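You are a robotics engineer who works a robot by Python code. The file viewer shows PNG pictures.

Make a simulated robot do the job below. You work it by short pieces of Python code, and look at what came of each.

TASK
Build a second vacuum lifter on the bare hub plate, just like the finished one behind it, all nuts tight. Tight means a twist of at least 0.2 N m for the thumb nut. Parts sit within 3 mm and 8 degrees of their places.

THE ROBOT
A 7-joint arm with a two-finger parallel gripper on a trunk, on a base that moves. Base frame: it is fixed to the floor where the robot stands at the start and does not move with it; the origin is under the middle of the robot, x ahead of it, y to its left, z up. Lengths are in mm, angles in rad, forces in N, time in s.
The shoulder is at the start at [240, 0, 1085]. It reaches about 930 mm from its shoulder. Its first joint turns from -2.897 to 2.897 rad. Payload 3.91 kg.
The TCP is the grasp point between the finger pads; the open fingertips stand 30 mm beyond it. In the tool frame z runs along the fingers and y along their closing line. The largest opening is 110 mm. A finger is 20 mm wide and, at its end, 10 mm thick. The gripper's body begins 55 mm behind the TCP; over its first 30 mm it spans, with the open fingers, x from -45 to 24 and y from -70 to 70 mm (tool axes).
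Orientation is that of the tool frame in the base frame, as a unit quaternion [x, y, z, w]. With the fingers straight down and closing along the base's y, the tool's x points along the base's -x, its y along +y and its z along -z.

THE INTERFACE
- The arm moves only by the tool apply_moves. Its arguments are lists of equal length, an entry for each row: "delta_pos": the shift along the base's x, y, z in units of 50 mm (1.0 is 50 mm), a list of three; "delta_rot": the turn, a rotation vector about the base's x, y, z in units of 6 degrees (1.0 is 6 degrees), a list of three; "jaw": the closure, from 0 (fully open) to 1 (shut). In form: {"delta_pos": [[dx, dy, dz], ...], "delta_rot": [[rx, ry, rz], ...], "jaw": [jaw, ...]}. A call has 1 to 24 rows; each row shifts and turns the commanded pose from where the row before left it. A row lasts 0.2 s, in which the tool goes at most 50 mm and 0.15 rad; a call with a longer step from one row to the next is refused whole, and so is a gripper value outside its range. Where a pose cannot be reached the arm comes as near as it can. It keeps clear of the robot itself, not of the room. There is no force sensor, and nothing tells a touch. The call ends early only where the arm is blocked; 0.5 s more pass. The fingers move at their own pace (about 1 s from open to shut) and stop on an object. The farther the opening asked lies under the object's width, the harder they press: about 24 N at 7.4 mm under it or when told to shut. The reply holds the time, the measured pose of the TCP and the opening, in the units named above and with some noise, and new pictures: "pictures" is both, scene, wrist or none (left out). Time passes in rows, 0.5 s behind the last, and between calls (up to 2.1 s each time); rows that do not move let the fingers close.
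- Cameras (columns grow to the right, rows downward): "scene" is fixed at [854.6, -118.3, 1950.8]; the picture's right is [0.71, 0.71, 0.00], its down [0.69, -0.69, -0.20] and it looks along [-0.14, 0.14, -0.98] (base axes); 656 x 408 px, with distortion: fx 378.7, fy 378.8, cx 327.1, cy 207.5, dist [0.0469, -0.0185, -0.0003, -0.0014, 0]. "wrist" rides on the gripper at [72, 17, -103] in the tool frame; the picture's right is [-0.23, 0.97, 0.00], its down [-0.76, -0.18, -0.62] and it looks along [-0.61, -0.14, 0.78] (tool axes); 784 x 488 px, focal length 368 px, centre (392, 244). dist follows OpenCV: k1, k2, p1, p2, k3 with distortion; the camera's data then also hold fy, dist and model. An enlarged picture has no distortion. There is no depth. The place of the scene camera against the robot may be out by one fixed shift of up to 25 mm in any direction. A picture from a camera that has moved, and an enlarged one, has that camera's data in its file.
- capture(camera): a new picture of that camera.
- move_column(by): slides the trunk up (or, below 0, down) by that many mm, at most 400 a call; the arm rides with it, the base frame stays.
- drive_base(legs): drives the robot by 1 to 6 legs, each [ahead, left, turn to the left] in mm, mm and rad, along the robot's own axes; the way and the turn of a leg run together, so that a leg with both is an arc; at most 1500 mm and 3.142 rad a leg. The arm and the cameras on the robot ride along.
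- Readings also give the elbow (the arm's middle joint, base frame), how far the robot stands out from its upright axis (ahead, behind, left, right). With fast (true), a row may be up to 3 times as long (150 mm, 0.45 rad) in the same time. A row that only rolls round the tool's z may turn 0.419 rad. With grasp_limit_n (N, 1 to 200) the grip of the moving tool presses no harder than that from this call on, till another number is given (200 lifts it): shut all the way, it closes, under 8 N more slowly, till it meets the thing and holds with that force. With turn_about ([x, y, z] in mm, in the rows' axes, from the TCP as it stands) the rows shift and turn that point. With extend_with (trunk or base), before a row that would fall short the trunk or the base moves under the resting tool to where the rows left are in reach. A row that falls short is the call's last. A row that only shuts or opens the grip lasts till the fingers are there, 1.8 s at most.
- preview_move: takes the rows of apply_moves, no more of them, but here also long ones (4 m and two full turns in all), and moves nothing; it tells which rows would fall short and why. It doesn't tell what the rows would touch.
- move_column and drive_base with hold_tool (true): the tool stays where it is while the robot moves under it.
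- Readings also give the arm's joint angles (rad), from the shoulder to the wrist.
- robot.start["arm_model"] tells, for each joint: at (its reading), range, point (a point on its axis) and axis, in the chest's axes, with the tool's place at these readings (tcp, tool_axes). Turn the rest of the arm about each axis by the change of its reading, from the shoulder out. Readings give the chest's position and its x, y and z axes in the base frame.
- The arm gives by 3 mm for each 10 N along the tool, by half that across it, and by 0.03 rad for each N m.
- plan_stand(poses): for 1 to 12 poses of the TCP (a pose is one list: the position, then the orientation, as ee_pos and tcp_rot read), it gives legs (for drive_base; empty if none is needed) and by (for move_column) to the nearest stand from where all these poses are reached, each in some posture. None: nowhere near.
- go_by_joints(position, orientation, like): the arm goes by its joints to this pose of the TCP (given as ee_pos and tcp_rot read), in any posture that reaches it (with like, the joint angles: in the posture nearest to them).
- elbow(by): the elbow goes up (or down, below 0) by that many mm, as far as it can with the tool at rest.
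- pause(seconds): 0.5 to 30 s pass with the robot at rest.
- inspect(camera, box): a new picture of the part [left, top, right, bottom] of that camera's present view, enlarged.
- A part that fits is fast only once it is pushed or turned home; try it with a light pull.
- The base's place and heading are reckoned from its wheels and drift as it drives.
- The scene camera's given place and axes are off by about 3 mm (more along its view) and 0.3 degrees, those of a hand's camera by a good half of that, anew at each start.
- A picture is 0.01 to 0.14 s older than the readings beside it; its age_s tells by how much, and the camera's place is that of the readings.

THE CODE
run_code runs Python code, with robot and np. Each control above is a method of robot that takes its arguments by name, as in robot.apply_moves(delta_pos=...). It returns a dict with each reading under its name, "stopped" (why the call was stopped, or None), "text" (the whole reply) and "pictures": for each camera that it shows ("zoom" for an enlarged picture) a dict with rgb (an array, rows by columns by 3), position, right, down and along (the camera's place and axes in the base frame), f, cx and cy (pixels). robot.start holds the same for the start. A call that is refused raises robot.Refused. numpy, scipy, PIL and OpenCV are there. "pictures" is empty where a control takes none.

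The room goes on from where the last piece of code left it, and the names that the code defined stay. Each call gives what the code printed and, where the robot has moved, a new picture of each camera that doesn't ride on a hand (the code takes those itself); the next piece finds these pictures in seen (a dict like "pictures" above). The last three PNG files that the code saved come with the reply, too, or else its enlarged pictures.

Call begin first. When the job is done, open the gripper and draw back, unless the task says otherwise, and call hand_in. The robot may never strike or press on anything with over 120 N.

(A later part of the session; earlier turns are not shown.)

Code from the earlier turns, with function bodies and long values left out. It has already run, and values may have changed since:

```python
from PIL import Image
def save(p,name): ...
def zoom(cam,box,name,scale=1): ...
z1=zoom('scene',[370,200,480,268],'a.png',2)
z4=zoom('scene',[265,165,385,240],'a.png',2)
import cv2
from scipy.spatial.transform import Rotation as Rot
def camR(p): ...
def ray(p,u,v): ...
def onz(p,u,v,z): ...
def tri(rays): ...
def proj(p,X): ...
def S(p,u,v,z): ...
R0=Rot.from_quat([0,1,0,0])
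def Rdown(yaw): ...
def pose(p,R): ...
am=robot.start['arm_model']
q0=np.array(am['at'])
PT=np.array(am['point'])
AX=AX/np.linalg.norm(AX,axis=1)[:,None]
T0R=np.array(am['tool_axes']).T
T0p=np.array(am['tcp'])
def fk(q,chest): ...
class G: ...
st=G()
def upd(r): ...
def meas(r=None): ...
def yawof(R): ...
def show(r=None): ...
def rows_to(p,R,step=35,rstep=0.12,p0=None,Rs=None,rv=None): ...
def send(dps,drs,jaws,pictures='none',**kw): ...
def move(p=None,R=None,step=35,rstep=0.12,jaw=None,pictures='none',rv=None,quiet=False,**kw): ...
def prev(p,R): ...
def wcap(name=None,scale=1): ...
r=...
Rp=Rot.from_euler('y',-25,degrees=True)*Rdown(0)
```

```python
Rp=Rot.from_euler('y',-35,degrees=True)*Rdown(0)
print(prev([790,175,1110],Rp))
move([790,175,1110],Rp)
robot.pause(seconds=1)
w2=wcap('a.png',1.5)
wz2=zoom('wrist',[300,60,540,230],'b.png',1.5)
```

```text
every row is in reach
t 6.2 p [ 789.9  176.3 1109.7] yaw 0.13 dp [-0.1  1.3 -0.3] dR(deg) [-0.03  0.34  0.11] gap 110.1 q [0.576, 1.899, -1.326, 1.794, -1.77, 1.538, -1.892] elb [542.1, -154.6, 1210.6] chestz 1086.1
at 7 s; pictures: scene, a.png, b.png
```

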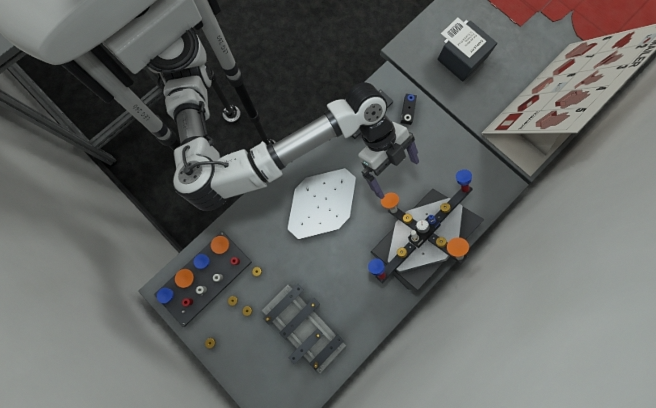

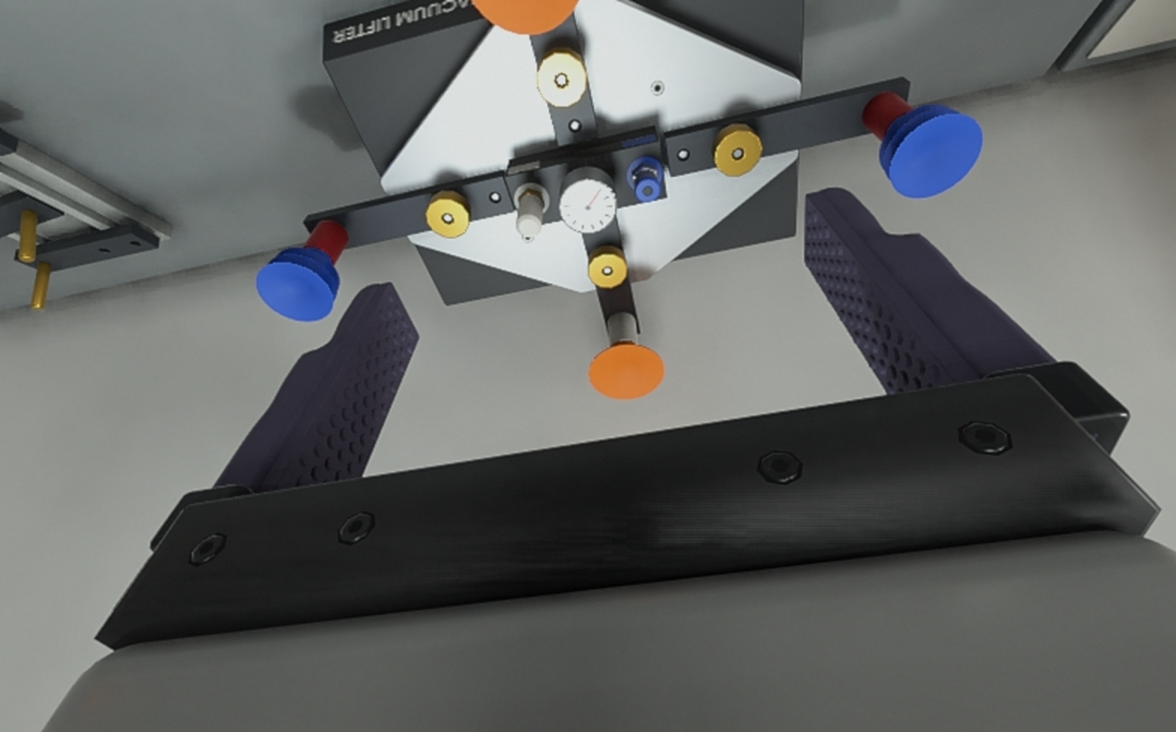

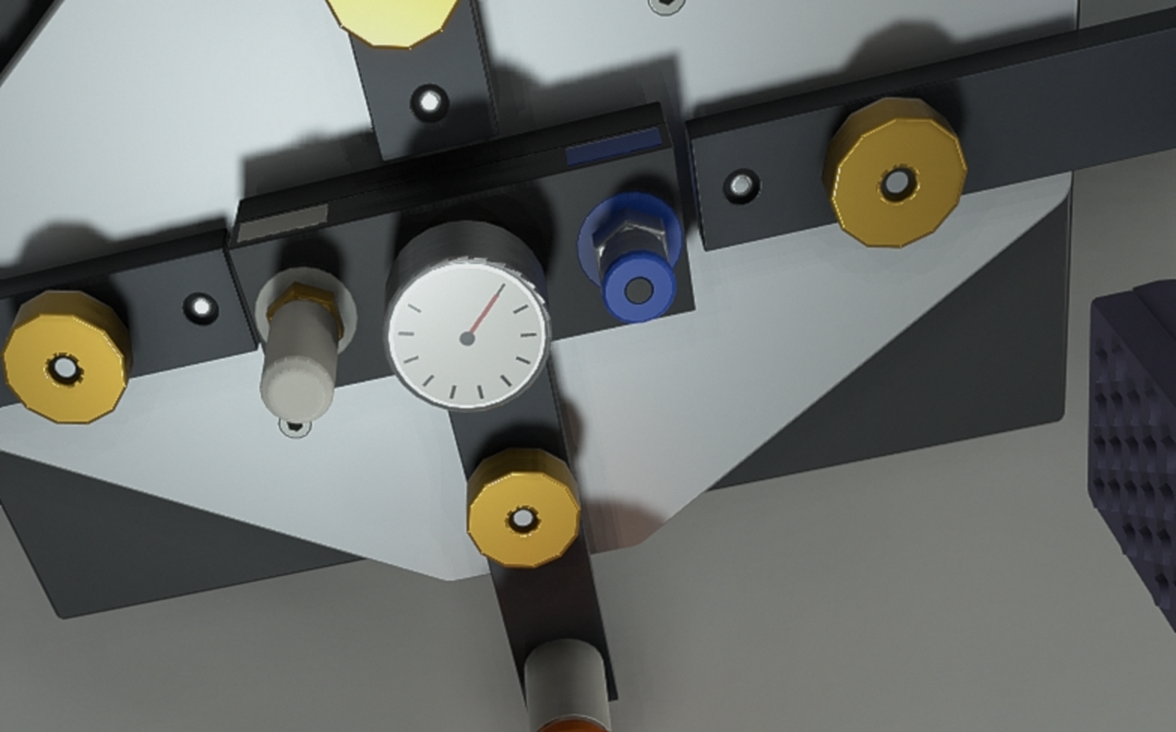

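```python
wz3=zoom('wrist',[520,30,700,150],'a.png',1.3)
wz4=zoom('wrist',[140,115,320,230],'b.png',1.3)
wz5=zoom('wrist',[330,160,510,275],'c.png',1.3)
def W(p,u,v,s): return ray(p,u/s,v/s)
ref={}
for n,a,b in [('nutA',(897,182),(899,89)),('nutD',(65,369),(380,627)),('nutC',(523,518),(850,501)),('pinA',(741,184),(822,207)),('pinD',(201,307),(479,564)),('pinB',(429,102),(547,313)),('gauge',(467,338),(625,299)),('blue',(640,290),(729,203)),('white',(297,392),(518,393))]:
    X,e=tri([W(wz2,*a,1.5),W(z1,*b,2)]); ref[n]=X; print(n,X,e)
```

```text
nutA [931.67 246.61 969.98] [1.6, 1.6]
nutD [932.61  80.24 967.95] [2.88, 2.88]
nutC [981.43 163.54 996.84] [2.27, 2.27]
pinA [938.48 219.36 957.63] [1.93, 1.93]
pinD [939.24 107.91 956.19] [2.68, 2.68]
pinB [912.84 163.36 942.85] [2.72, 2.72]
gauge [919.59 163.74 990.12] [2.1, 2.1]
blue [921.37 195.99 987.1 ] [2.05, 2.05]
white [917.04 131.48 994.97] [2.32, 2.32]
at 7 s; pictures: a.png, b.png, c.png
```

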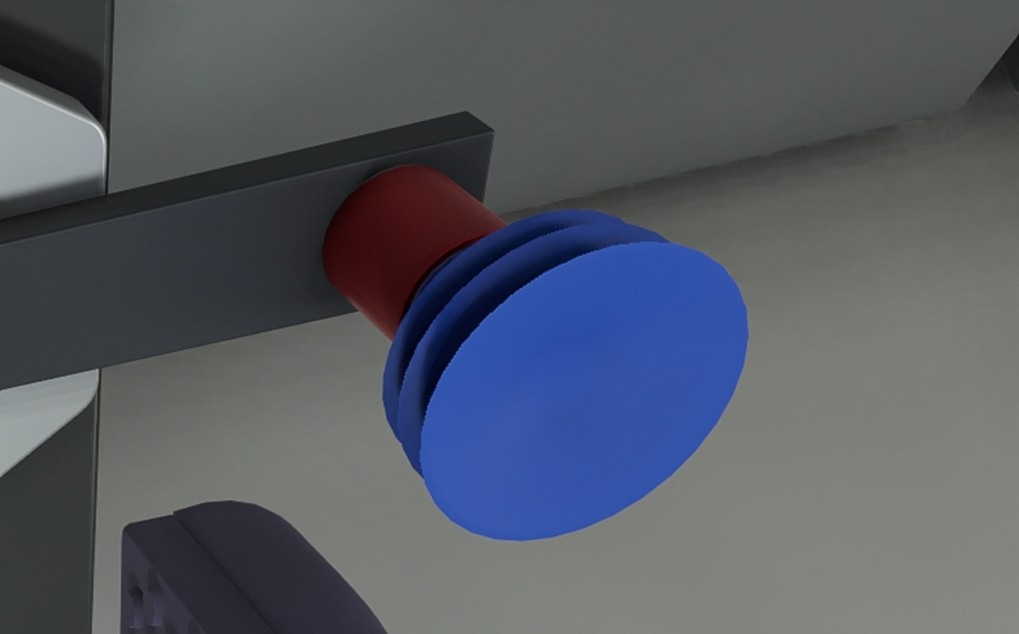

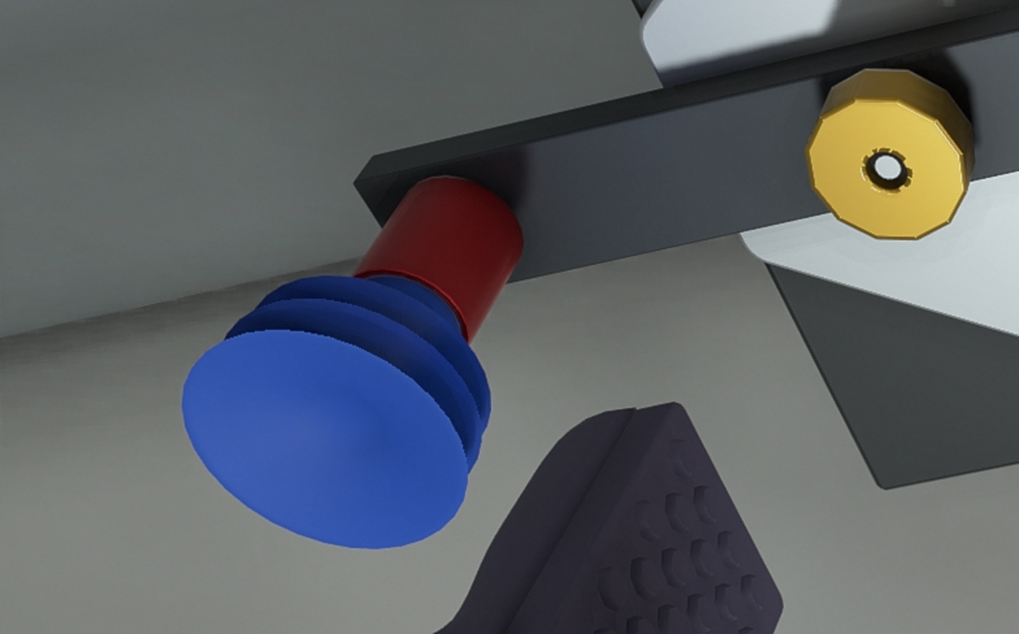

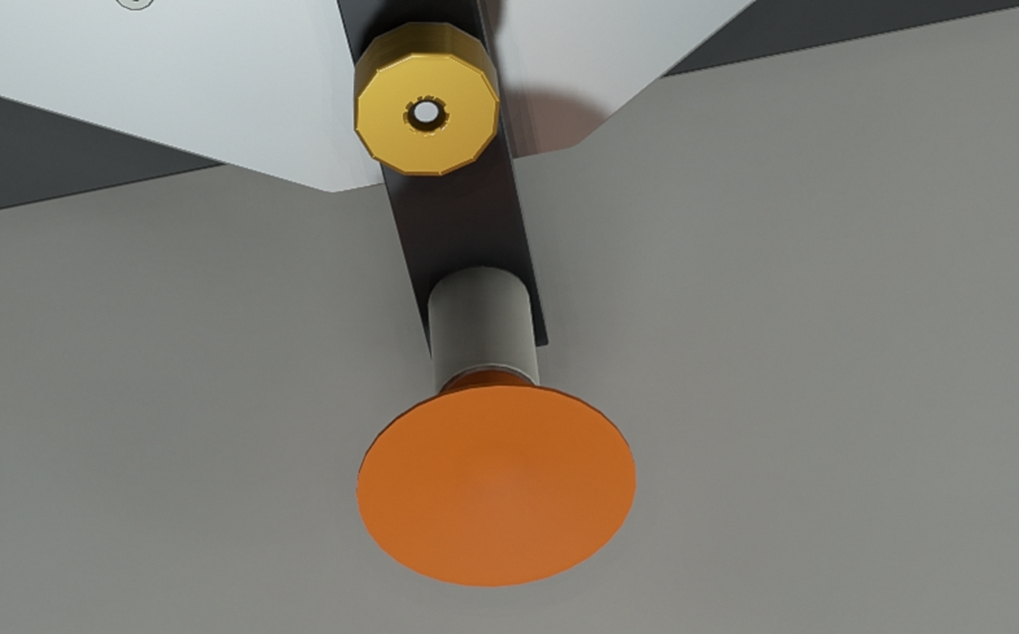

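```python
move([720,100,1080],0)
move([690,37,975],0)
robot.pause(seconds=1)
w3=wcap('a.png',1.5)
wz6=zoom('wrist',[220,20,560,230],'b.png',1.6)
```

```text
t 8.8 p [ 719.3  101.2 1081.2] yaw 0.12 dp [-0.7  1.2  1.2] dR(deg) [-0.23 -0.23  0.11] gap 110.1 q [0.688, 1.855, -1.3, 1.698, -1.251, 1.794, -2.058] elb [525.8, -192.3, 1195.6] chestz 1086.3  
t 10.0 p [689.4  37.5 975.4] yaw 0.11 dp [-0.6  0.5  0.4] dR(deg) [-0.    0.11  0.11] gap 110.1 q [0.909, 1.698, -1.408, 1.958, -1.389, 1.672, -2.073] elb [490.4, -261.2, 1137.6] chestz 1086.3
at 11 s; pictures: scene, a.png, b.png
```

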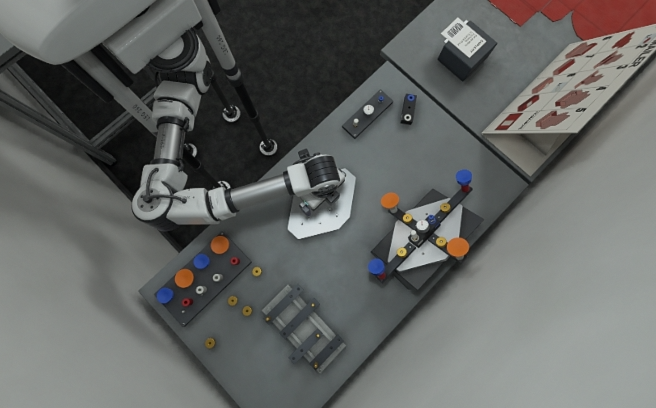

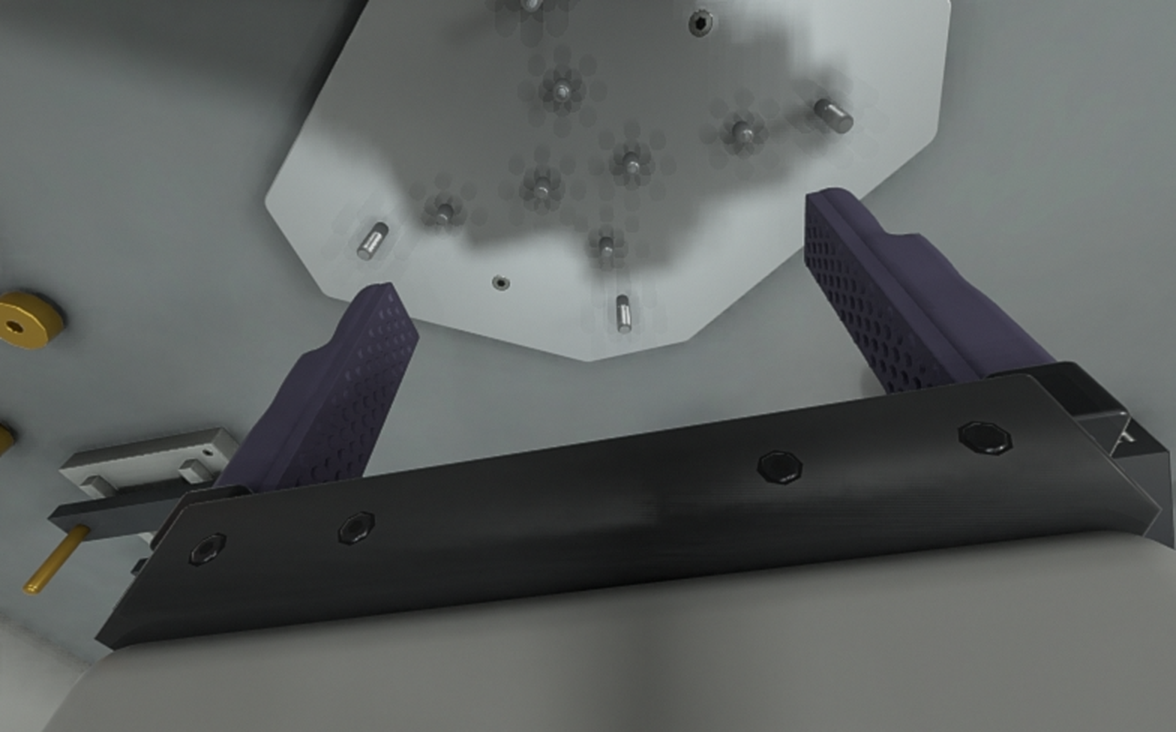

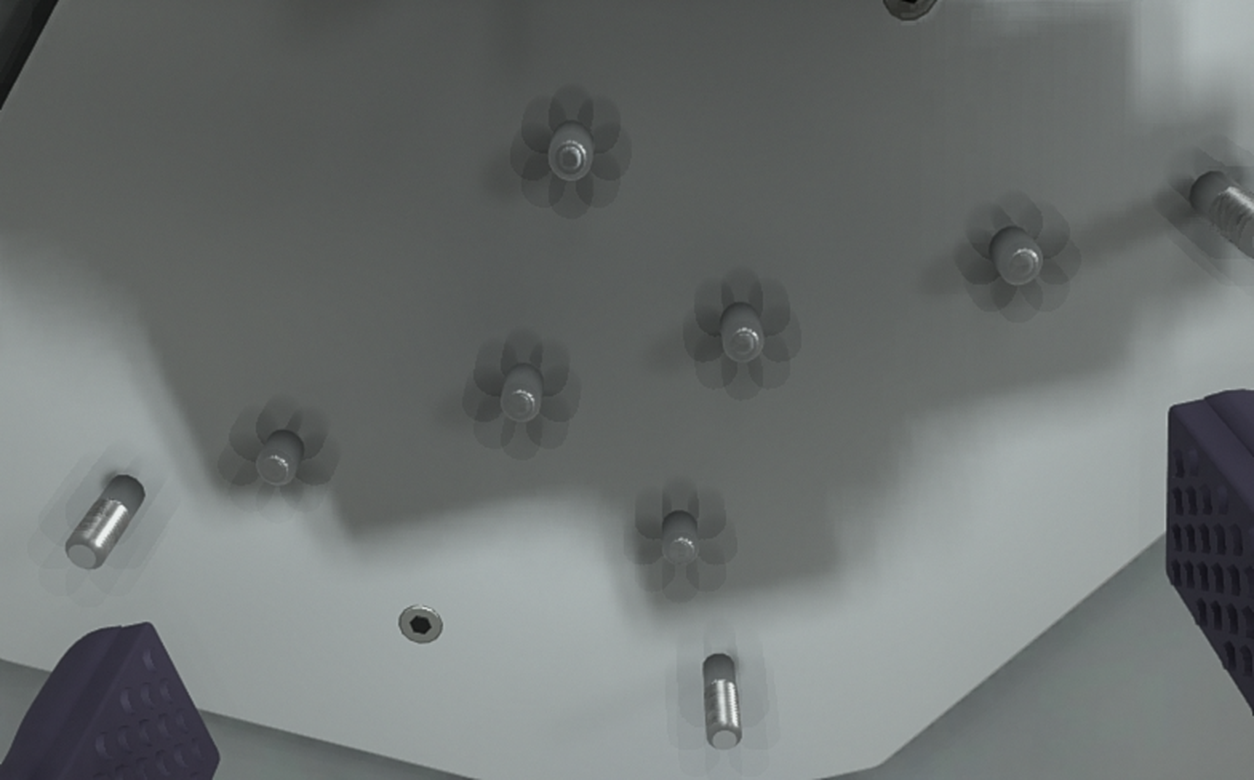

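```python
scr={}
scr['s1'],e=tri([W(w3,700,23,1.5),W(z4,646,200,2)]); print(scr['s1'],e)
scr['s2'],e=tri([W(w3,501,283,1.5),W(z4,600,636,2)]); print(scr['s2'],e)
def zoomat(X,w,half=65):
    u,v=proj(w,X)
    if not(8<u<776 and 8<v<480): return None
    hh=half*488/784
    u0=int(np.clip(u-half,0,784-2*half)); v0=int(np.clip(v-hh,0,488-2*hh))
    return robot.inspect(camera='wrist',box=[u0,v0,u0+2*half,int(v0+2*hh)])['pictures']['zoom']
def darkblob(p,X,rad=45):
    u,v=proj(p,X); g=p['rgb'].astype(float).mean(2)
    u0,v0=int(max(0,u-rad)),int(max(0,v-rad)); sub=g[v0:int(v+rad),u0:int(u+rad)]
    sm=cv2.GaussianBlur(sub,(0,0),2.5); j,i=np.unravel_index(sm.argmin(),sm.shape)
    lo=sm.min(); 
    yy,xx=np.mgrid[:sub.shape[0],:sub.shape[1]]
    hi=np.percentile(sub[(np.hypot(xx-i,yy-j)<22)],65)
    m=(cv2.GaussianBlur(sub,(0,0),0.8)<(lo+hi)/2).astype(np.uint8)
    m=cv2.morphologyEx(m,cv2.MORPH_OPEN,np.ones((3,3),np.uint8))
    n,lab=cv2.connectedComponents(m); mm=lab==lab[j,i]
    return np.array([xx[mm].mean()+u0,yy[mm].mean()+v0]),int(mm.sum())
views=[]
def calview():
    r=upd(robot.pause(seconds=1.0)); w=wcap()
    d=dict(w=w,cmd=(st.p.copy(),st.R),meas=meas(r),q=r['joint angles'],z={})
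    for k,X in scr.items():
        d['z'][k]=zoomat(X,w)
    views.append(d); return d
calview()
C=np.array([677,37,0.])
for yaw,z in [(45,985),(0,1010),(-45,975),(-90,985),(-135,975),(-180,985),(-225,1000),(-260,975)]:
    a=np.radians(yaw); off=-15*np.array([np.cos(a),np.sin(a),0])
    move(C+off+[0,0,z],yaw,rstep=0.14); calview()
tiles=[]
for d in views:
    for k,X in scr.items():
        p=d['z'][k]
        if p is None: tiles.append(np.zeros((120,120,3),np.uint8)); continue
        uv,n=darkblob(p,X); d[k]=uv; print(k,uv,proj(p,X),n)
        im=p['rgb'].copy(); cv2.drawMarker(im,(int(round(uv[0])),int(round(uv[1]))),(255,0,0),cv2.MARKER_CROSS,8,1)
        tiles.append(cv2.getRectSubPix(im,(120,120),tuple(map(float,proj(p,X)))))
Image.fromarray(np.vstack([np.hstack(tiles[0::2]),np.hstack(tiles[1::2])])).save('a.png')
```

```text
[643.91  80.18 890.95] [0.02, 0.02]
[717.66  -8.6  881.43] [1.31, 1.31]
t 13.5 p [664.9  25.5 985.2] yaw 45.28 dp [-1.49 -0.89  0.2 ] dR(deg) [ 0.04 -0.11  0.28] gap 110.1 q [0.962, 1.656, -1.342, 2.037, -1.391, 1.731, -2.833] elb [472.4, -274.5, 1123.7] chestz 1086.3  
t 16.1 p [ 662.2   37.7 1011.5] yaw 0.11 dp [0.2 0.7 1.5] dR(deg) [-0.11 -0.11  0.11] gap 110.1 q [0.948, 1.758, -1.335, 2.021, -1.304, 1.698, -2.03] elb [472.9, -263.7, 1160.4] chestz 1086.3  
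t 18.7 p [665.4  48.9 975.6] yaw -45.28 dp [-0.99  1.29  0.6 ] dR(deg) [-0.09 -0.21 -0.28] gap 110.1 q [0.934, 1.792, -1.449, 2.04, -1.323, 1.578, -1.232] elb [477.6, -262.2, 1173.1] chestz 1086.3  
t 21.2 p [675.6  52.9 986.7] yaw -90.16 dp [-1.4  0.9  1.7] dR(deg) [-0.24  0.08 -0.16] gap 110.1 q [0.913, 1.897, -1.496, 1.986, -1.243, 1.511, -0.492] elb [471.4, -246.9, 1201.2] chestz 1086.0  
t 23.9 p [686.7  47.9 976.9] yaw -135.23 dp [-0.91  0.29  1.9 ] dR(deg) [ 0.11  0.04 -0.23] gap 110.1 q [0.908, 1.911, -1.541, 1.96, -1.243, 1.468, 0.258] elb [478.8, -244.0, 1207.5] chestz 1086.4  
t 26.5 p [690.2  37.4 987.1] yaw 180.00 dp [-1.8  0.4  2.1] dR(deg) [ 0.11 -0.11 -0.  ] gap 110.1 q [0.927, 1.887, -1.501, 1.941, -1.251, 1.518, 1.019] elb [477.0, -250.9, 1200.4] chestz 1085.0  
t 29.1 p [ 686.3   27.5 1000.2] yaw 134.82 dp [-1.31  1.11  0.2 ] dR(deg) [ 0.08 -0.41 -0.18] gap 110.1 q [0.963, 1.895, -1.466, 1.95, -1.236, 1.539, 1.787] elb [464.0, -257.1, 1204.9] chestz 1086.2  
t 31.5 p [678.3  22.5 976.2] yaw 100.14 dp [-1.3   0.27  1.2 ] dR(deg) [ 0.1  -0.24  0.14] gap 110.1 q [0.984, 1.888, -1.51, 1.995, -1.258, 1.491, 2.405] elb [458.1, -266.2, 1197.6] chestz 1083.9  
s1 [397.94  94.66] [395.65  94.24] 1795
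s2 [409.74 254.36] [397.72 251.39] 777
s1 [360.94 209.33] [395.9  251.36] 182
s2 [377.94 228.56] [391.95 252.46] 832
s1 [409.74 240.67] [395.02 250.9 ] 1078
s2 [414.08 250.68] [394.94 248.5 ] 538
s1 [438.35 217.73] [397.78 250.33] 182
s2 [433.23 239.29] [392.38 248.53] 111
s1 [435.71 214.84] [397.81 247.14] 147
s2 [434.89 222.22] [392.12 251.98] 27
s1 [432.19 213.96] [396.01 251.13] 304
s2 [434.55 205.7 ] [397.3  247.22] 128
s1 [429.22 206.52] [393.81 249.89] 101
s2 [421.3  204.51] [392.6 248. ] 176
s1 [411.52 203.16] [392.26 246.94] 285
s2 [394.01  73.18] [394.77 115.72] 216
s1 [383.07 207.98] [395.39 250.1 ] 453
s2 [366.76 216.66] [392.72 250.88] 257
at 32 s; pictures: scene, a.png
```

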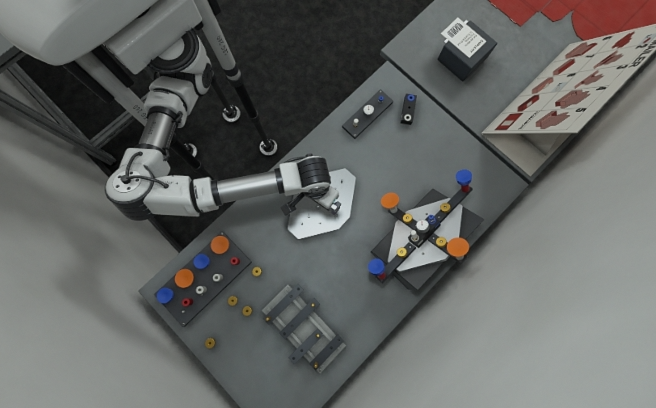

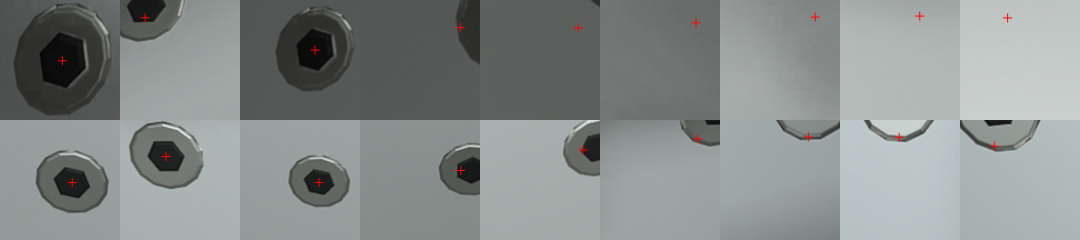

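```python
def darkblob2(p,X,rad=170):
    u,v=proj(p,X); g=p['rgb'].astype(np.float32).mean(2)
    a=cv2.GaussianBlur(g,(0,0),6); b=cv2.GaussianBlur(g,(0,0),20)
    s=a/b
    yy,xx=np.mgrid[:g.shape[0],:g.shape[1]]
    s[np.hypot(xx-u,yy-v)>rad]=9
    j,i=np.unravel_index(s.argmin(),s.shape)
    lo=a[j,i]; rr=np.hypot(xx-i,yy-j)
    hi=np.percentile(g[(rr<36)],70)
    m=(cv2.GaussianBlur(g,(0,0),0.8)<(lo*0.5+hi*0.5)).astype(np.uint8); m[rr>36]=0
    m=cv2.morphologyEx(m,cv2.MORPH_OPEN,np.ones((5,5),np.uint8))
    n,lab=cv2.connectedComponents(m); mm=lab==lab[j,i]
    return np.array([xx[mm].mean(),yy[mm].mean()]),int(mm.sum())
tiles=[]
for d in views:
    for k,X in scr.items():
        p=d['z'][k]
        uv,n=darkblob2(p,X); d[k]=uv
        im=p['rgb'].copy(); cv2.drawMarker(im,(int(round(uv[0])),int(round(uv[1]))),(255,0,0),cv2.MARKER_CROSS,8,1)
        tiles.append(cv2.getRectSubPix(im,(120,120),tuple(map(float,uv))))
Image.fromarray(np.vstack([np.hstack(tiles[0::2]),np.hstack(tiles[1::2])])).save('a.png')
for k in scr:
    print(tri([ray(d['z'][k],*d[k]) for d in views]))
for d in views:
    w=d['w']; pc,Rc=d['cmd']; pm,Rm=d['meas']
    print('cam in cmd',Rc.inv().apply(w['position']-pc),np.degrees((Rc.inv()*Rot.from_matrix(camR(w))).as_rotvec()),' in meas',Rm.inv().apply(w['position']-pm),np.degrees((Rm.inv()*Rot.from_matrix(camR(w))).as_rotvec()), d['z']['s1']['position']-w['position'])
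print({a:b for a,b in views[0]['z']['s2'].items() if a!='rgb'})
```

```text
(array([646.86,  81.71, 871.94]), [1.32, 1.59, 2.41, 3.5, 2.28, 1.26, 2.15, 2.8, 2.58])
(array([723.31, -11.56, 871.65]), [1.0, 1.9, 2.59, 3.56, 2.32, 2.0, 2.47, 2.82, 2.62])
cam in cmd [  74.8   16.5 -105.1] [-27.25 -34.47  98.71]  in meas [  74.48   16.05 -104.05] [-27.32 -34.59  98.8 ] [0. 0. 0.]
cam in cmd [  74.94   17.68 -103.1 ] [-27.6  -34.53  98.77]  in meas [  73.19   17.61 -103.07] [-27.42 -34.48  98.8 ] [0. 0. 0.]
cam in cmd [  73.3   18.  -103.2] [-27.49 -34.74  98.63]  in meas [  73.06   17.14 -101.88] [-27.45 -34.6   98.8 ] [0. 0. 0.]
cam in cmd [  74.24   15.98 -104.4 ] [-27.74 -34.51  98.75]  in meas [  72.53   16.17 -104.04] [-27.5  -34.42  98.72] [0. 0. 0.]
cam in cmd [  73.2   15.2 -104.7] [-27.58 -34.62  98.7 ]  in meas [  71.86   16.55 -103.23] [-27.42 -34.38  98.77] [0. 0. 0.]
cam in cmd [  71.97   14.85 -106.7 ] [-27.3  -34.49  98.76]  in meas [  72.88   15.96 -104.85] [-27.35 -34.61  98.75] [0. 0. 0.]
cam in cmd [  70.    16.  -106.3] [-27.35 -34.56  98.65]  in meas [  71.81   16.19 -104.19] [-27.53 -34.55  98.68] [0. 0. 0.]
cam in cmd [  70.77   19.02 -104.9 ] [-27.16 -34.59  98.64]  in meas [  72.93   18.49 -104.35] [-27.45 -34.54  98.66] [0. 0. 0.]
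cam in cmd [  73.34   19.03 -105.5 ] [-27.39 -34.73  98.61]  in meas [  72.91   18.93 -102.76] [-27.46 -34.55  98.93] [0. 0. 0.]
{'position': array([ 615.2,   53.5, 1080.1]), 'right': array([ 0.23,  0.97, -0.  ]), 'down': array([ 0.76, -0.18,  0.62]), 'along': array([ 0.61, -0.14, -0.78]), 'f': 2219.6, 'cx': 759.9, 'cy': 587.8, 'age_s': 0.122}
at 32 s; pictures: a.png
```

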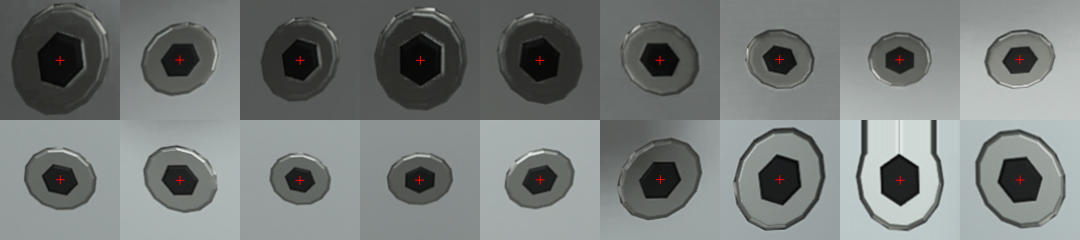

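```python
from scipy.optimize import least_squares
Cp=np.array([72.,17,-103]); CR=Rot.from_rotvec(np.radians([-27.43,-34.53,98.77]))
def base_pose(d,src):
    if src=='cam': return d['w']['position'],Rot.from_matrix(camR(d['w']))
    p,R=d[src]; return p+R.apply(Cp),R*CR
def resid(x,src,vs):
    out=[]
    for d in vs:
        o,R=base_pose(d,src); o=o+R.apply(x[:3]); R=R*Rot.from_rotvec(x[3:6]/200)
        for i,k in enumerate(scr):
            p=d['z'][k]; c=R.inv().apply(x[6+3*i:9+3*i]-o)
            n=np.array([(d[k][0]-p['cx'])/p['f'],(d[k][1]-p['cy'])/p['f']])
            out+=list((c[:2]/c[2]-n)*c[2])
    return np.array(out)
for src in ['cam','cmd','meas']:
    x0=np.r_[np.zeros(6),646.86,81.71,871.94,723.31,-11.56,871.65]
    s=least_squares(lambda x:np.r_[resid(x,src,views),x[:6]*0.05],x0)
    print(src,s.x,'rms',np.sqrt(np.mean(s.fun[:-6]**2))); print(s.fun[:-6].reshape(-1,4))
```

```text
cam [ -0.77   3.55   0.69   2.03  -3.04   5.53 648.73  81.93 875.17 720.99 -12.65 874.8 ] rms 0.6004067866677533
[[ 0.03  0.02  0.17 -0.08]
 [ 0.67  0.55  0.65  0.77]
 [-0.35 -0.59 -0.7   0.07]
 [-0.94 -0.68 -1.38 -0.22]
 [ 0.32  0.1  -0.25  0.07]
 [ 1.35  0.23  0.21  0.01]
 [ 0.41 -1.1   0.19 -1.16]
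 [-0.55  0.4  -0.18 -0.06]
 [-0.03  0.98  0.36  0.69]]
cmd [ -3.93  -2.03  -1.62  -1.31   0.26   2.65 648.98  82.12 868.77 724.75 -12.92 869.01] rms 0.3376049473248649
[[ 0.01 -0.2  -0.11 -0.2 ]
 [ 0.13 -0.88  0.33 -0.48]
 [ 0.31  0.46  0.3   0.68]
 [ 0.15 -0.31 -0.32 -0.38]
 [ 0.47  0.34  0.04  0.15]
 [ 0.03  0.4   0.02  0.19]
 [-0.27  0.24 -0.07  0.21]
 [-0.34 -0.39 -0.09 -0.47]
 [-0.16  0.26 -0.45  0.37]]
meas [ -4.37  -2.68  -0.85  -0.37   2.28  -2.04 646.64  82.25 866.   725.78 -11.82 866.35] rms 0.4688654556914569
[[ 0.06  0.08 -0.07  0.11]
 [ 0.53  0.41  0.63  0.77]
 [-0.17 -0.31 -0.38 -0.03]
 [-0.81  0.09 -0.99  0.26]
 [ 0.96  0.19  0.53  0.02]
 [-0.29  0.03 -0.46 -0.  ]
 [-0.4  -0.48 -0.48 -0.43]
 [ 0.01 -0.06 -0.08 -0.94]
 [ 0.39  0.02  1.    0.26]]
at 32 s; pictures: none, as the robot has not moved
```

```python
scr={'s1':np.array([649,82,869.]),'s2':np.array([724.7,-12.9,869])}
C=np.array([687,35,869.])
def viewpose(yaw,tx,ty,dist,ang=20):
    # tool tilt about its own x,y ; plate centre seen at 'ang' deg from tool z at distance dist
    R=Rdown(yaw)*Rot.from_euler('xy',[tx,ty],degrees=True)
    dirn=np.array([-np.sin(np.radians(ang))*0.974,-np.sin(np.radians(ang))*0.225,np.cos(np.radians(ang))])
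    return C-R.apply(Cp+dist*dirn),R
plan=[(-225,0,20,250),(-180,22,0,250),(-135,0,-28,270),(-90,-22,0,250),(-90,0,18,300),(-45,20,-15,270),(0,0,-30,270),(0,-22,0,250),(0,0,18,230),(20,20,0,330),(0,0,0,190)]
for pl in plan:
    p,R=viewpose(*pl)
    tips=[p+R.apply([x,y,30]) for x in(-10,10) for y in(-65,65)]
    print(pl,p,'lowest',min(t[2] for t in tips))
```

```text
(-225, 0, 20, 250) [661.01  57.83 996.83] lowest 965.214874122906
(-180, 22, 0, 250) [698.28 -16.49 990.48] lowest 938.3134686273544
(-135, 0, -28, 270) [750.91  93.57 993.65] lowest 962.4676632523431
(-90, -22, 0, 250) [639.66  46.28 992.16] lowest 939.9906820379341
(-90, 0, 18, 300) [ 693.09    6.29 1047.78] lowest 1016.1629556134193
(-45, 20, -15, 270) [688.02 111.9  999.91] lowest 948.6172278780082
(0, 0, -30, 270) [596.1   38.78 990.55] lowest 959.5717666151085
(0, -22, 0, 250) [675.72 -12.34 992.16] lowest 939.9906820379341
(0, 0, 18, 230) [717.57  35.7  978.02] lowest 946.397953588888
(20, 20, 0, 330) [ 624.43   96.   1060.74] lowest 1010.3156476212655
(0, 0, 0, 190) [695.71  32.62 944.54] lowest 914.5415979493226
at 32 s; pictures: none, as the robot has not moved
```

```python
n0=len(views)
for pl in plan:
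    p,R=viewpose(*pl)
    t=prev(p,R)
    if 'every row' not in t: print(pl,t); continue
    move(p,R,rstep=0.14); d=calview()
tiles=[]
for d in views[n0:]:
    for k,X in scr.items():
        p=d['z'][k]
        if p is None: tiles.append(np.zeros((120,120,3),np.uint8)); d[k]=None; continue
        uv,n=darkblob2(p,X,90); d[k]=uv
        im=p['rgb'].copy(); cv2.drawMarker(im,(int(round(uv[0])),int(round(uv[1]))),(255,0,0),cv2.MARKER_CROSS,8,1)
        tiles.append(cv2.getRectSubPix(im,(120,120),tuple(map(float,uv))))
Image.fromarray(np.vstack([np.hstack(tiles[0::2]),np.hstack(tiles[1::2])])).save('a.png')
```

```text
t 34.1 p [660.7  58.2 997.1] yaw 135.38 dp [-0.31  0.37  0.27] dR(deg) [-0.13  0.01  0.34] gap 110.1 q [0.857, 1.95, -1.464, 2.164, -1.503, 1.625, 2.096] elb [486.2, -227.4, 1221.2] chestz 1086.5  
t 37.0 p [697.3 -16.5 991.4] yaw -179.64 dp [-0.98 -0.01  0.92] dR(deg) [0.26 0.05 0.36] gap 110.1 q [1.131, 1.552, -1.309, 1.899, -1.229, 1.55, 0.801] elb [422.7, -308.4, 1085.2] chestz 1086.5  
t 40.1 p [750.8  95.  995.9] yaw -134.70 dp [-0.11  1.43  2.25] dR(deg) [ 0.08 -0.13  0.32] gap 110.1 q [0.393, 1.915, -1.763, 1.344, -1.134, 1.955, 0.117] elb [569.5, -98.1, 1197.1] chestz 1083.2  
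t 43.0 p [640.2  45.5 992.7] yaw -89.63 dp [ 0.54 -0.78  0.54] dR(deg) [-0.24 -0.    0.37] gap 110.1 q [1.091, 1.838, -1.365, 2.354, -1.611, 1.421, -0.255] elb [431.6, -291.5, 1187.5] chestz 1085.2  
t 45.2 p [ 692.4    5.4 1048.5] yaw -89.66 dp [-0.69 -0.89  0.72] dR(deg) [ 0.07 -0.05  0.32] gap 110.1 q [1.073, 1.703, -1.255, 1.878, -1.136, 1.585, -0.693] elb [438.9, -294.2, 1141.4] chestz 1085.4  
t 48.3 p [ 689.8  111.6 1000.8] yaw -44.76 dp [ 1.78 -0.3   0.89] dR(deg) [-0.17 -0.14  0.24] gap 110.1 q [0.499, 1.937, -1.616, 1.758, -1.297, 1.892, -1.091] elb [549.8, -129.7, 1211.2] chestz 1085.3  
t 51.3 p [598.1  41.2 991.7] yaw -0.38 dp [2.   2.42 1.15] dR(deg) [-0.32  0.45 -0.56] gap 110.1 q [1.171, 1.805, -1.306, 2.562, -1.738, 1.454, -1.674] elb [406.0, -309.1, 1177.6] chestz 1085.2  
t 53.7 p [678.9 -10.6 992.4] yaw -0.05 dp [3.18 1.74 0.24] dR(deg) [-0.32  0.36 -0.05] gap 110.1 q [1.162, 1.583, -1.319, 1.96, -1.201, 1.524, -2.302] elb [415.2, -316.0, 1098.3] chestz 1085.3  
t 55.9 p [720.4  37.7 978.8] yaw -0.73 dp [2.83 2.   0.78] dR(deg) [-0.88  0.42 -0.44] gap 110.1 q [0.735, 1.801, -1.571, 1.592, -1.103, 1.784, -2.251] elb [524.6, -210.4, 1169.1] chestz 1085.2  
t 58.3 p [ 628.    99.6 1062.9] yaw 19.31 dp [3.57 3.6  2.16] dR(deg) [-0.53 -0.2  -0.69] gap 110.1 q [0.709, 2.037, -1.367, 2.051, -1.25, 1.833, -2.121] elb [505.6, -181.2, 1254.9] chestz 1085.1  
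t 60.8 p [699.1  34.6 945.6] yaw -0.46 dp [3.39 1.98 1.06] dR(deg) [-0.69  0.46 -0.46] gap 110.1 q [0.902, 1.744, -1.52, 1.936, -1.389, 1.569, -2.096] elb [487.7, -255.5, 1147.9] chestz 1085.1
at 62 s; pictures: scene, a.png
```

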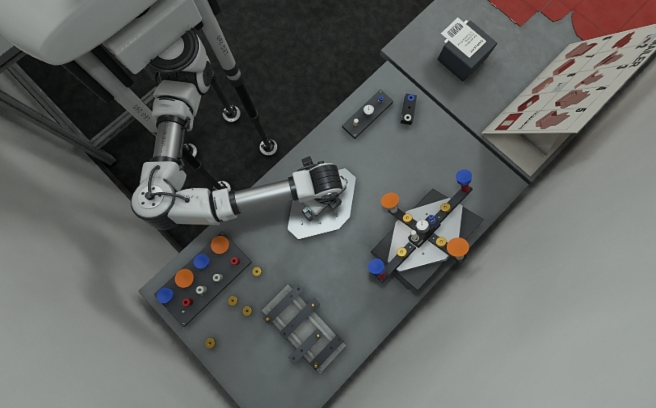

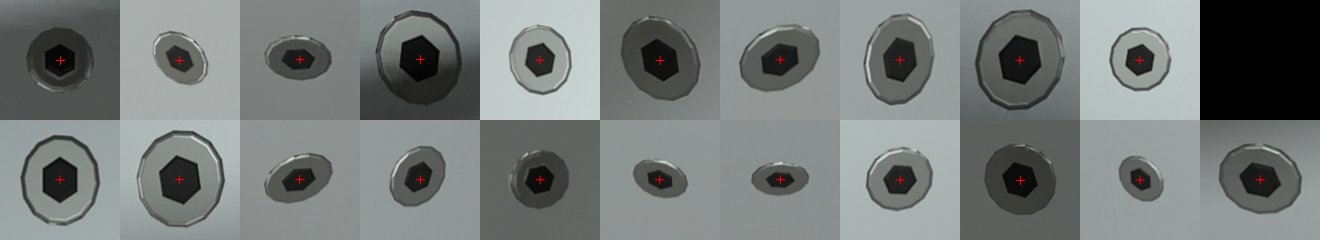

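```python
def ba(views,segs,sc=(0.3,0.1),verbose=True):
    nv=len(views); ns=max(segs)+1
    def unpack(x):
        return x[:6],x[6:12],x[12:18].reshape(2,3),x[18:18+6*ns].reshape(ns,6),x[18+6*ns:].reshape(nv,6)
    def f(x,parts=False):
        he,mr,P,so,dv=unpack(x); ri=[];rc=[];rm=[];rk=[]
        for j,d in enumerate(views):
            pc,Rc=d['cmd']; s=so[segs[j]]
            pt=pc+s[:3]+dv[j,:3]; Rt=Rot.from_rotvec(np.radians(dv[j,3:]))*Rc*Rot.from_rotvec(np.radians(s[3:]))
            o=pt+Rt.apply(Cp+he[:3]); R=Rt*Rot.from_rotvec(np.radians(he[3:]))*CR
            for i,k in enumerate(scr):
                if d.get(k) is None: continue
                p=d['z'][k]; c=R.inv().apply(P[i]-o)
                n=np.array([(d[k][0]-p['cx'])/p['f'],(d[k][1]-p['cy'])/p['f']])
                ri+=list((c[:2]/c[2]-n)*c[2])
            rc.append(dv[j])
            pm,Rm=d['meas']; rm.append(np.r_[pm-pt,np.degrees((Rm*Rt.inv()).as_rotvec())])
            o2=pt+Rt.apply(Cp+mr[:3]); R2=Rt*Rot.from_rotvec(np.radians(mr[3:]))*CR
            rk.append(np.r_[d['w']['position']-o2,np.degrees((Rot.from_matrix(camR(d['w']))*R2.inv()).as_rotvec())])
        ri,rc,rm,rk=map(np.array,(ri,rc,rm,rk))
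        if parts: return ri,rc,rm,rk
        wm=np.array([1/.6]*3+[1/.12]*3)
        return np.r_[ri/0.06,(rc*np.array([1/sc[0]]*3+[1/sc[1]]*3)).ravel(),(rm*wm).ravel(),(rk*wm).ravel()]
    x0=np.zeros(18+6*ns+6*nv); x0[12:18]=np.r_[scr['s1'],scr['s2']]
    s=least_squares(f,x0)
    he,mr,P,so,dv=unpack(s.x); ri,rc,rm,rk=f(s.x,True)
    cov=np.linalg.inv(s.jac.T@s.jac); sd=np.sqrt(np.diag(cov))
    if verbose:
        print('he',he,'+-',sd[:6]);print('mr',mr);print('P',P,sd[12:18],np.linalg.norm(P[0]-P[1]));print('so',so)
        print('img',ri.std(),'cmd',rc.std(0),'meas',rm.std(0),'cam',rk.std(0)); print(np.hstack([rc,rm,rk]))
    return he,mr,P,so,dv
segs=[0]*15+[1]*5
he,mr,P,so,dv=ba(views,segs)
```

```text
he [ 1.86 -1.74 -3.8   0.28 -0.13 -0.45] +- [0.36 0.34 0.8  0.06 0.06 0.14]
mr [ 0.53 -0.27 -0.48  0.01 -0.01 -0.04]
P [[647.01  81.57 874.55]
 [724.37 -11.51 874.6 ]] [0.19 0.19 0.28 0.19 0.22 0.28] 121.03260571637584
so [[-0.94  0.25  1.13  0.04 -0.01 -0.06]
 [ 2.49  2.02  1.    0.55  0.38  0.55]]
img 0.03259876297898417 cmd [0.67 0.36 0.42 0.09 0.08 0.07] meas [0.47 0.55 0.52 0.04 0.07 0.07] cam [0.61 0.62 0.72 0.07 0.07 0.06]
[[-0.47  0.05 -0.19  0.03  0.12 -0.    0.91  0.3  -0.03  0.    0.01  0.06 -1.04 -0.47  0.55 -0.07  0.05 -0.04]
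 [-0.59 -0.38 -0.67  0.12  0.02 -0.02  0.33 -0.77 -0.26  0.05 -0.05 -0.01 -0.86 -0.69 -0.76  0.05  0.01 -0.06]
 [ 0.17  0.4  -0.01 -0.05 -0.09  0.02  0.76  0.15  0.38 -0.02 -0.01  0.04  0.21  0.55 -1.24 -0.04 -0.05 -0.05]
 [-0.9   0.03 -0.02 -0.05 -0.07 -0.09  0.85  0.61 -0.5  -0.01 -0.16  0.    0.16  0.22 -0.06  0.07 -0.22  0.06]
 [-0.26 -0.04  0.24 -0.15 -0.01 -0.07 -0.31  0.69  0.44 -0.09  0.06  0.01 -0.4   0.18  0.06  0.01 -0.04  0.02]
 [-0.54  0.09  0.57  0.02 -0.05 -0.05  0.27 -0.15  0.01  0.   -0.09  0.02 -0.22  0.66  1.48  0.07 -0.04 -0.04]
 [-0.39  0.33  0.35  0.05 -0.09 -0.01 -0.28 -0.18  0.52  0.02 -0.04 -0.04 -1.08  0.26  1.27 -0.    0.04  0.  ]
 [-0.15 -0.19  0.3   0.01 -0.17 -0.04 -0.32  1.14 -1.03 -0.02 -0.07 -0.05 -1.46 -0.38 -0.1   0.   -0.07  0.01]
 [ 0.16 -0.26  1.05  0.11 -0.12  0.03  0.87 -0.23  0.72 -0.03 -0.08  0.14 -1.18 -0.95  0.02 -0.02 -0.01 -0.05]
 [ 0.25  0.19  0.18 -0.09 -0.04  0.    0.28 -0.07 -0.63 -0.03  0.02  0.02 -0.01  0.77  0.57 -0.01  0.   -0.01]
 [-0.43  0.46 -0.11 -0.04 -0.05 -0.01  0.28 -0.42  0.21  0.01  0.06 -0.05 -0.99  0.59 -0.06 -0.04 -0.06 -0.03]
 [ 0.04  0.34 -0.12  0.13 -0.12 -0.1   0.68  0.94  0.84 -0.04 -0.08  0.01  0.21 -1.   -0.07  0.13 -0.01  0.17]
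 [ 1.83 -0.87 -0.9  -0.07  0.06  0.08 -0.15  0.24 -0.59 -0.07  0.06 -0.08  0.49 -0.32  0.49 -0.17  0.15 -0.11]
 [-0.27 -0.01 -0.57 -0.01 -0.12  0.08  0.41 -1.03 -0.14  0.01 -0.14 -0.18 -0.91  0.29 -0.69 -0.05 -0.03  0.05]
 [ 1.53 -0.14 -0.1  -0.02 -0.16  0.17  1.19 -0.21 -0.44 -0.07  0.05 -0.1   0.05 -1.09  0.08 -0.1   0.14 -0.01]
 [-0.77  0.45  0.17 -0.07  0.03  0.02  0.48 -0.25  0.17 -0.02  0.05  0.06 -0.87  0.01 -0.41 -0.02  0.07  0.  ]
 [ 0.43 -0.43 -0.27  0.14 -0.09  0.07  0.16  0.25 -0.59  0.09 -0.06  0.02  0.47 -1.41 -0.05  0.08 -0.01  0.04]
 [ 0.26 -0.04  0.08 -0.12 -0.06 -0.04 -0.02  0.01 -0.2  -0.07 -0.02 -0.05  0.09  0.32  0.32 -0.04 -0.01 -0.03]
 [-0.15  0.56  0.09  0.15  0.11 -0.16  1.32  0.92  0.88 -0.05  0.05 -0.05 -1.02 -0.    0.21  0.03 -0.   -0.08]
 [ 0.23 -0.54 -0.07 -0.16 -0.01  0.06  0.67  0.49  0.32 -0.09  0.1   0.15 -0.02  0.06 -1.7   0.06  0.   -0.02]]
at 62 s; pictures: none, as the robot has not moved
```

```python
st.p=st.p+so[1,:3]; st.R=st.R*Rot.from_rotvec(np.radians(so[1,3:]))
HEp=Cp+he[:3]; HER=Rot.from_rotvec(np.radians(he[3:]))*CR
MRp=Cp+mr[:3]; MRR=Rot.from_rotvec(np.radians(mr[3:]))*CR
scr={'s1':P[0].copy(),'s2':P[1].copy()}
st.hist=[]
def tool_from_pic(w):
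    Rt=Rot.from_matrix(camR(w))*MRR.inv(); return np.array(w['position'])-Rt.apply(MRp),Rt
def setcam(p,pt,Rt):
    q=dict(p); M=(Rt*HER).as_matrix()
    q['position']=pt+Rt.apply(HEp); q['right'],q['down'],q['along']=M[:,0],M[:,1],M[:,2]; q['tool']=(pt.copy(),Rt); return q
def settle(t=0.8,wc=0.4,quiet=False):
    r=upd(robot.pause(seconds=t)); w=robot.capture(camera='wrist')['pictures']['wrist']
    pm,Rm=meas(r); pk,Rk=tool_from_pic(w)
    dp=((pm-st.p)+(pk-st.p))/2; dr=((Rm*st.R.inv()).as_rotvec()+(Rk*st.R.inv()).as_rotvec())/2
    st.hist.append((dp,np.degrees(dr)))
    st.est=(st.p+(1-wc)*dp,Rot.from_rotvec((1-wc)*dr)*st.R)
    st.w=setcam(w,*st.est); st.dp=dp; st.dr=np.degrees(dr)
    if not quiet: print('settled cmd',st.p,'yaw %.2f'%yawof(st.R),'read-cmd',dp,np.degrees(dr),'gap',r['finger_gap'],'q',r['joint angles'])
    return st.w
def wz(box):
    return setcam(robot.inspect(camera='wrist',box=[int(b) for b in box])['pictures']['zoom'],*st.est)
def wzat(Xs,margin=25,minw=131):
    Xs=np.atleast_2d(Xs); uv=np.array([proj(st.w,X) for X in Xs])
    lo=uv.min(0)-margin; hi=uv.max(0)+margin; c=(lo+hi)/2
    w=min(784,max(minw,hi[0]-lo[0],(hi[1]-lo[1])*784/488)); h=w*488/784
    u0=np.clip(c[0]-w/2,0,784-w); v0=np.clip(c[1]-h/2,0,488-h)
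    return wz([u0,v0,u0+w,v0+h])
def projN(p,X):
    c=(np.asarray(X,float)-p['position'])@camR(p)
    return np.stack([p['cx']+p['f']*c[...,0]/c[...,2],p['cy']+p['f']*c[...,1]/c[...,2]],-1)
def ortho(p,c,half=12,res=0.08,grid=0,gain=True):
    # top view: picture right = -y, picture up = +x
    hx,hy=(half,half) if np.isscalar(half) else half
    xs=c[0]+hx-np.arange(int(2*hx/res)+1)*res; ys=c[1]+hy-np.arange(int(2*hy/res)+1)*res
    X=np.stack(np.broadcast_arrays(xs[:,None],ys[None,:],c[2]),-1)
    uv=projN(p,X).astype(np.float32)
    im=cv2.remap(p['rgb'],uv[...,0],uv[...,1],cv2.INTER_CUBIC)
    if gain:
        lo,hi=np.percentile(im,[0.5,99.7]); im=np.clip((im-lo)/(hi-lo+1)*255,0,255).astype(np.uint8)
    if grid:
        for g in np.arange(-int(hx/grid),int(hx/grid)+1)*grid:
            for h in np.arange(-int(hy/grid),int(hy/grid)+1)*grid:
                cv2.drawMarker(im,(int(round((hy-h)/res)),int(round((hx-g)/res))),(255,0,0) if g==0 and h==0 else (0,255,0),cv2.MARKER_CROSS,9 if g==0 and h==0 else 3,1)
    return im
def circ(c,r,n=72):
    a=np.linspace(0,2*np.pi,n,endpoint=False); return np.stack([c[0]+r*np.cos(a),c[1]+r*np.sin(a),np.full(n,c[2])],-1)
def draw(p,curves,scale=1.5,col=(255,0,0),im=None,gamma=1.0):
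    if im is None:
        im=cv2.resize(p['rgb'],None,fx=scale,fy=scale,interpolation=cv2.INTER_CUBIC)
        if gamma!=1: im=(255*(im/255.)**gamma).astype(np.uint8)
    for cv in curves:
        uv=(projN(p,cv)+0.5)*scale-0.5
        for a in uv: cv2.circle(im,(int(a[0]*16),int(a[1]*16)),12,col,-1,cv2.LINE_AA,4)
    return im
def sv(im,name): Image.fromarray(im).save(name)
def tile(ims,ncol):
    h=max(i.shape[0] for i in ims); w=max(i.shape[1] for i in ims)
    nr=(len(ims)+ncol-1)//ncol; out=np.zeros((nr*(h+2),ncol*(w+2),3),np.uint8)
    for k,i in enumerate(ims): out[(k//ncol)*(h+2):(k//ncol)*(h+2)+i.shape[0],(k%ncol)*(w+2):(k%ncol)*(w+2)+i.shape[1]]=i
    return out
for j,d in enumerate(views):
    pc,Rc=d['cmd']; s=so[segs[j]]
    d['wc']=setcam(d['w'],pc+s[:3]+dv[j,:3],Rot.from_rotvec(np.radians(dv[j,3:]))*Rc*Rot.from_rotvec(np.radians(s[3:])))
PC=(P[0]+P[1])/2; print(PC)
ims=[ortho(views[j]['wc'],PC,(110,130),0.4,grid=0,gain=False) for j in (2,4,6,9)]
sv(tile(ims,2),'a.png')
```

```text
[685.69  35.03 874.58]
at 62 s; pictures: a.png
```

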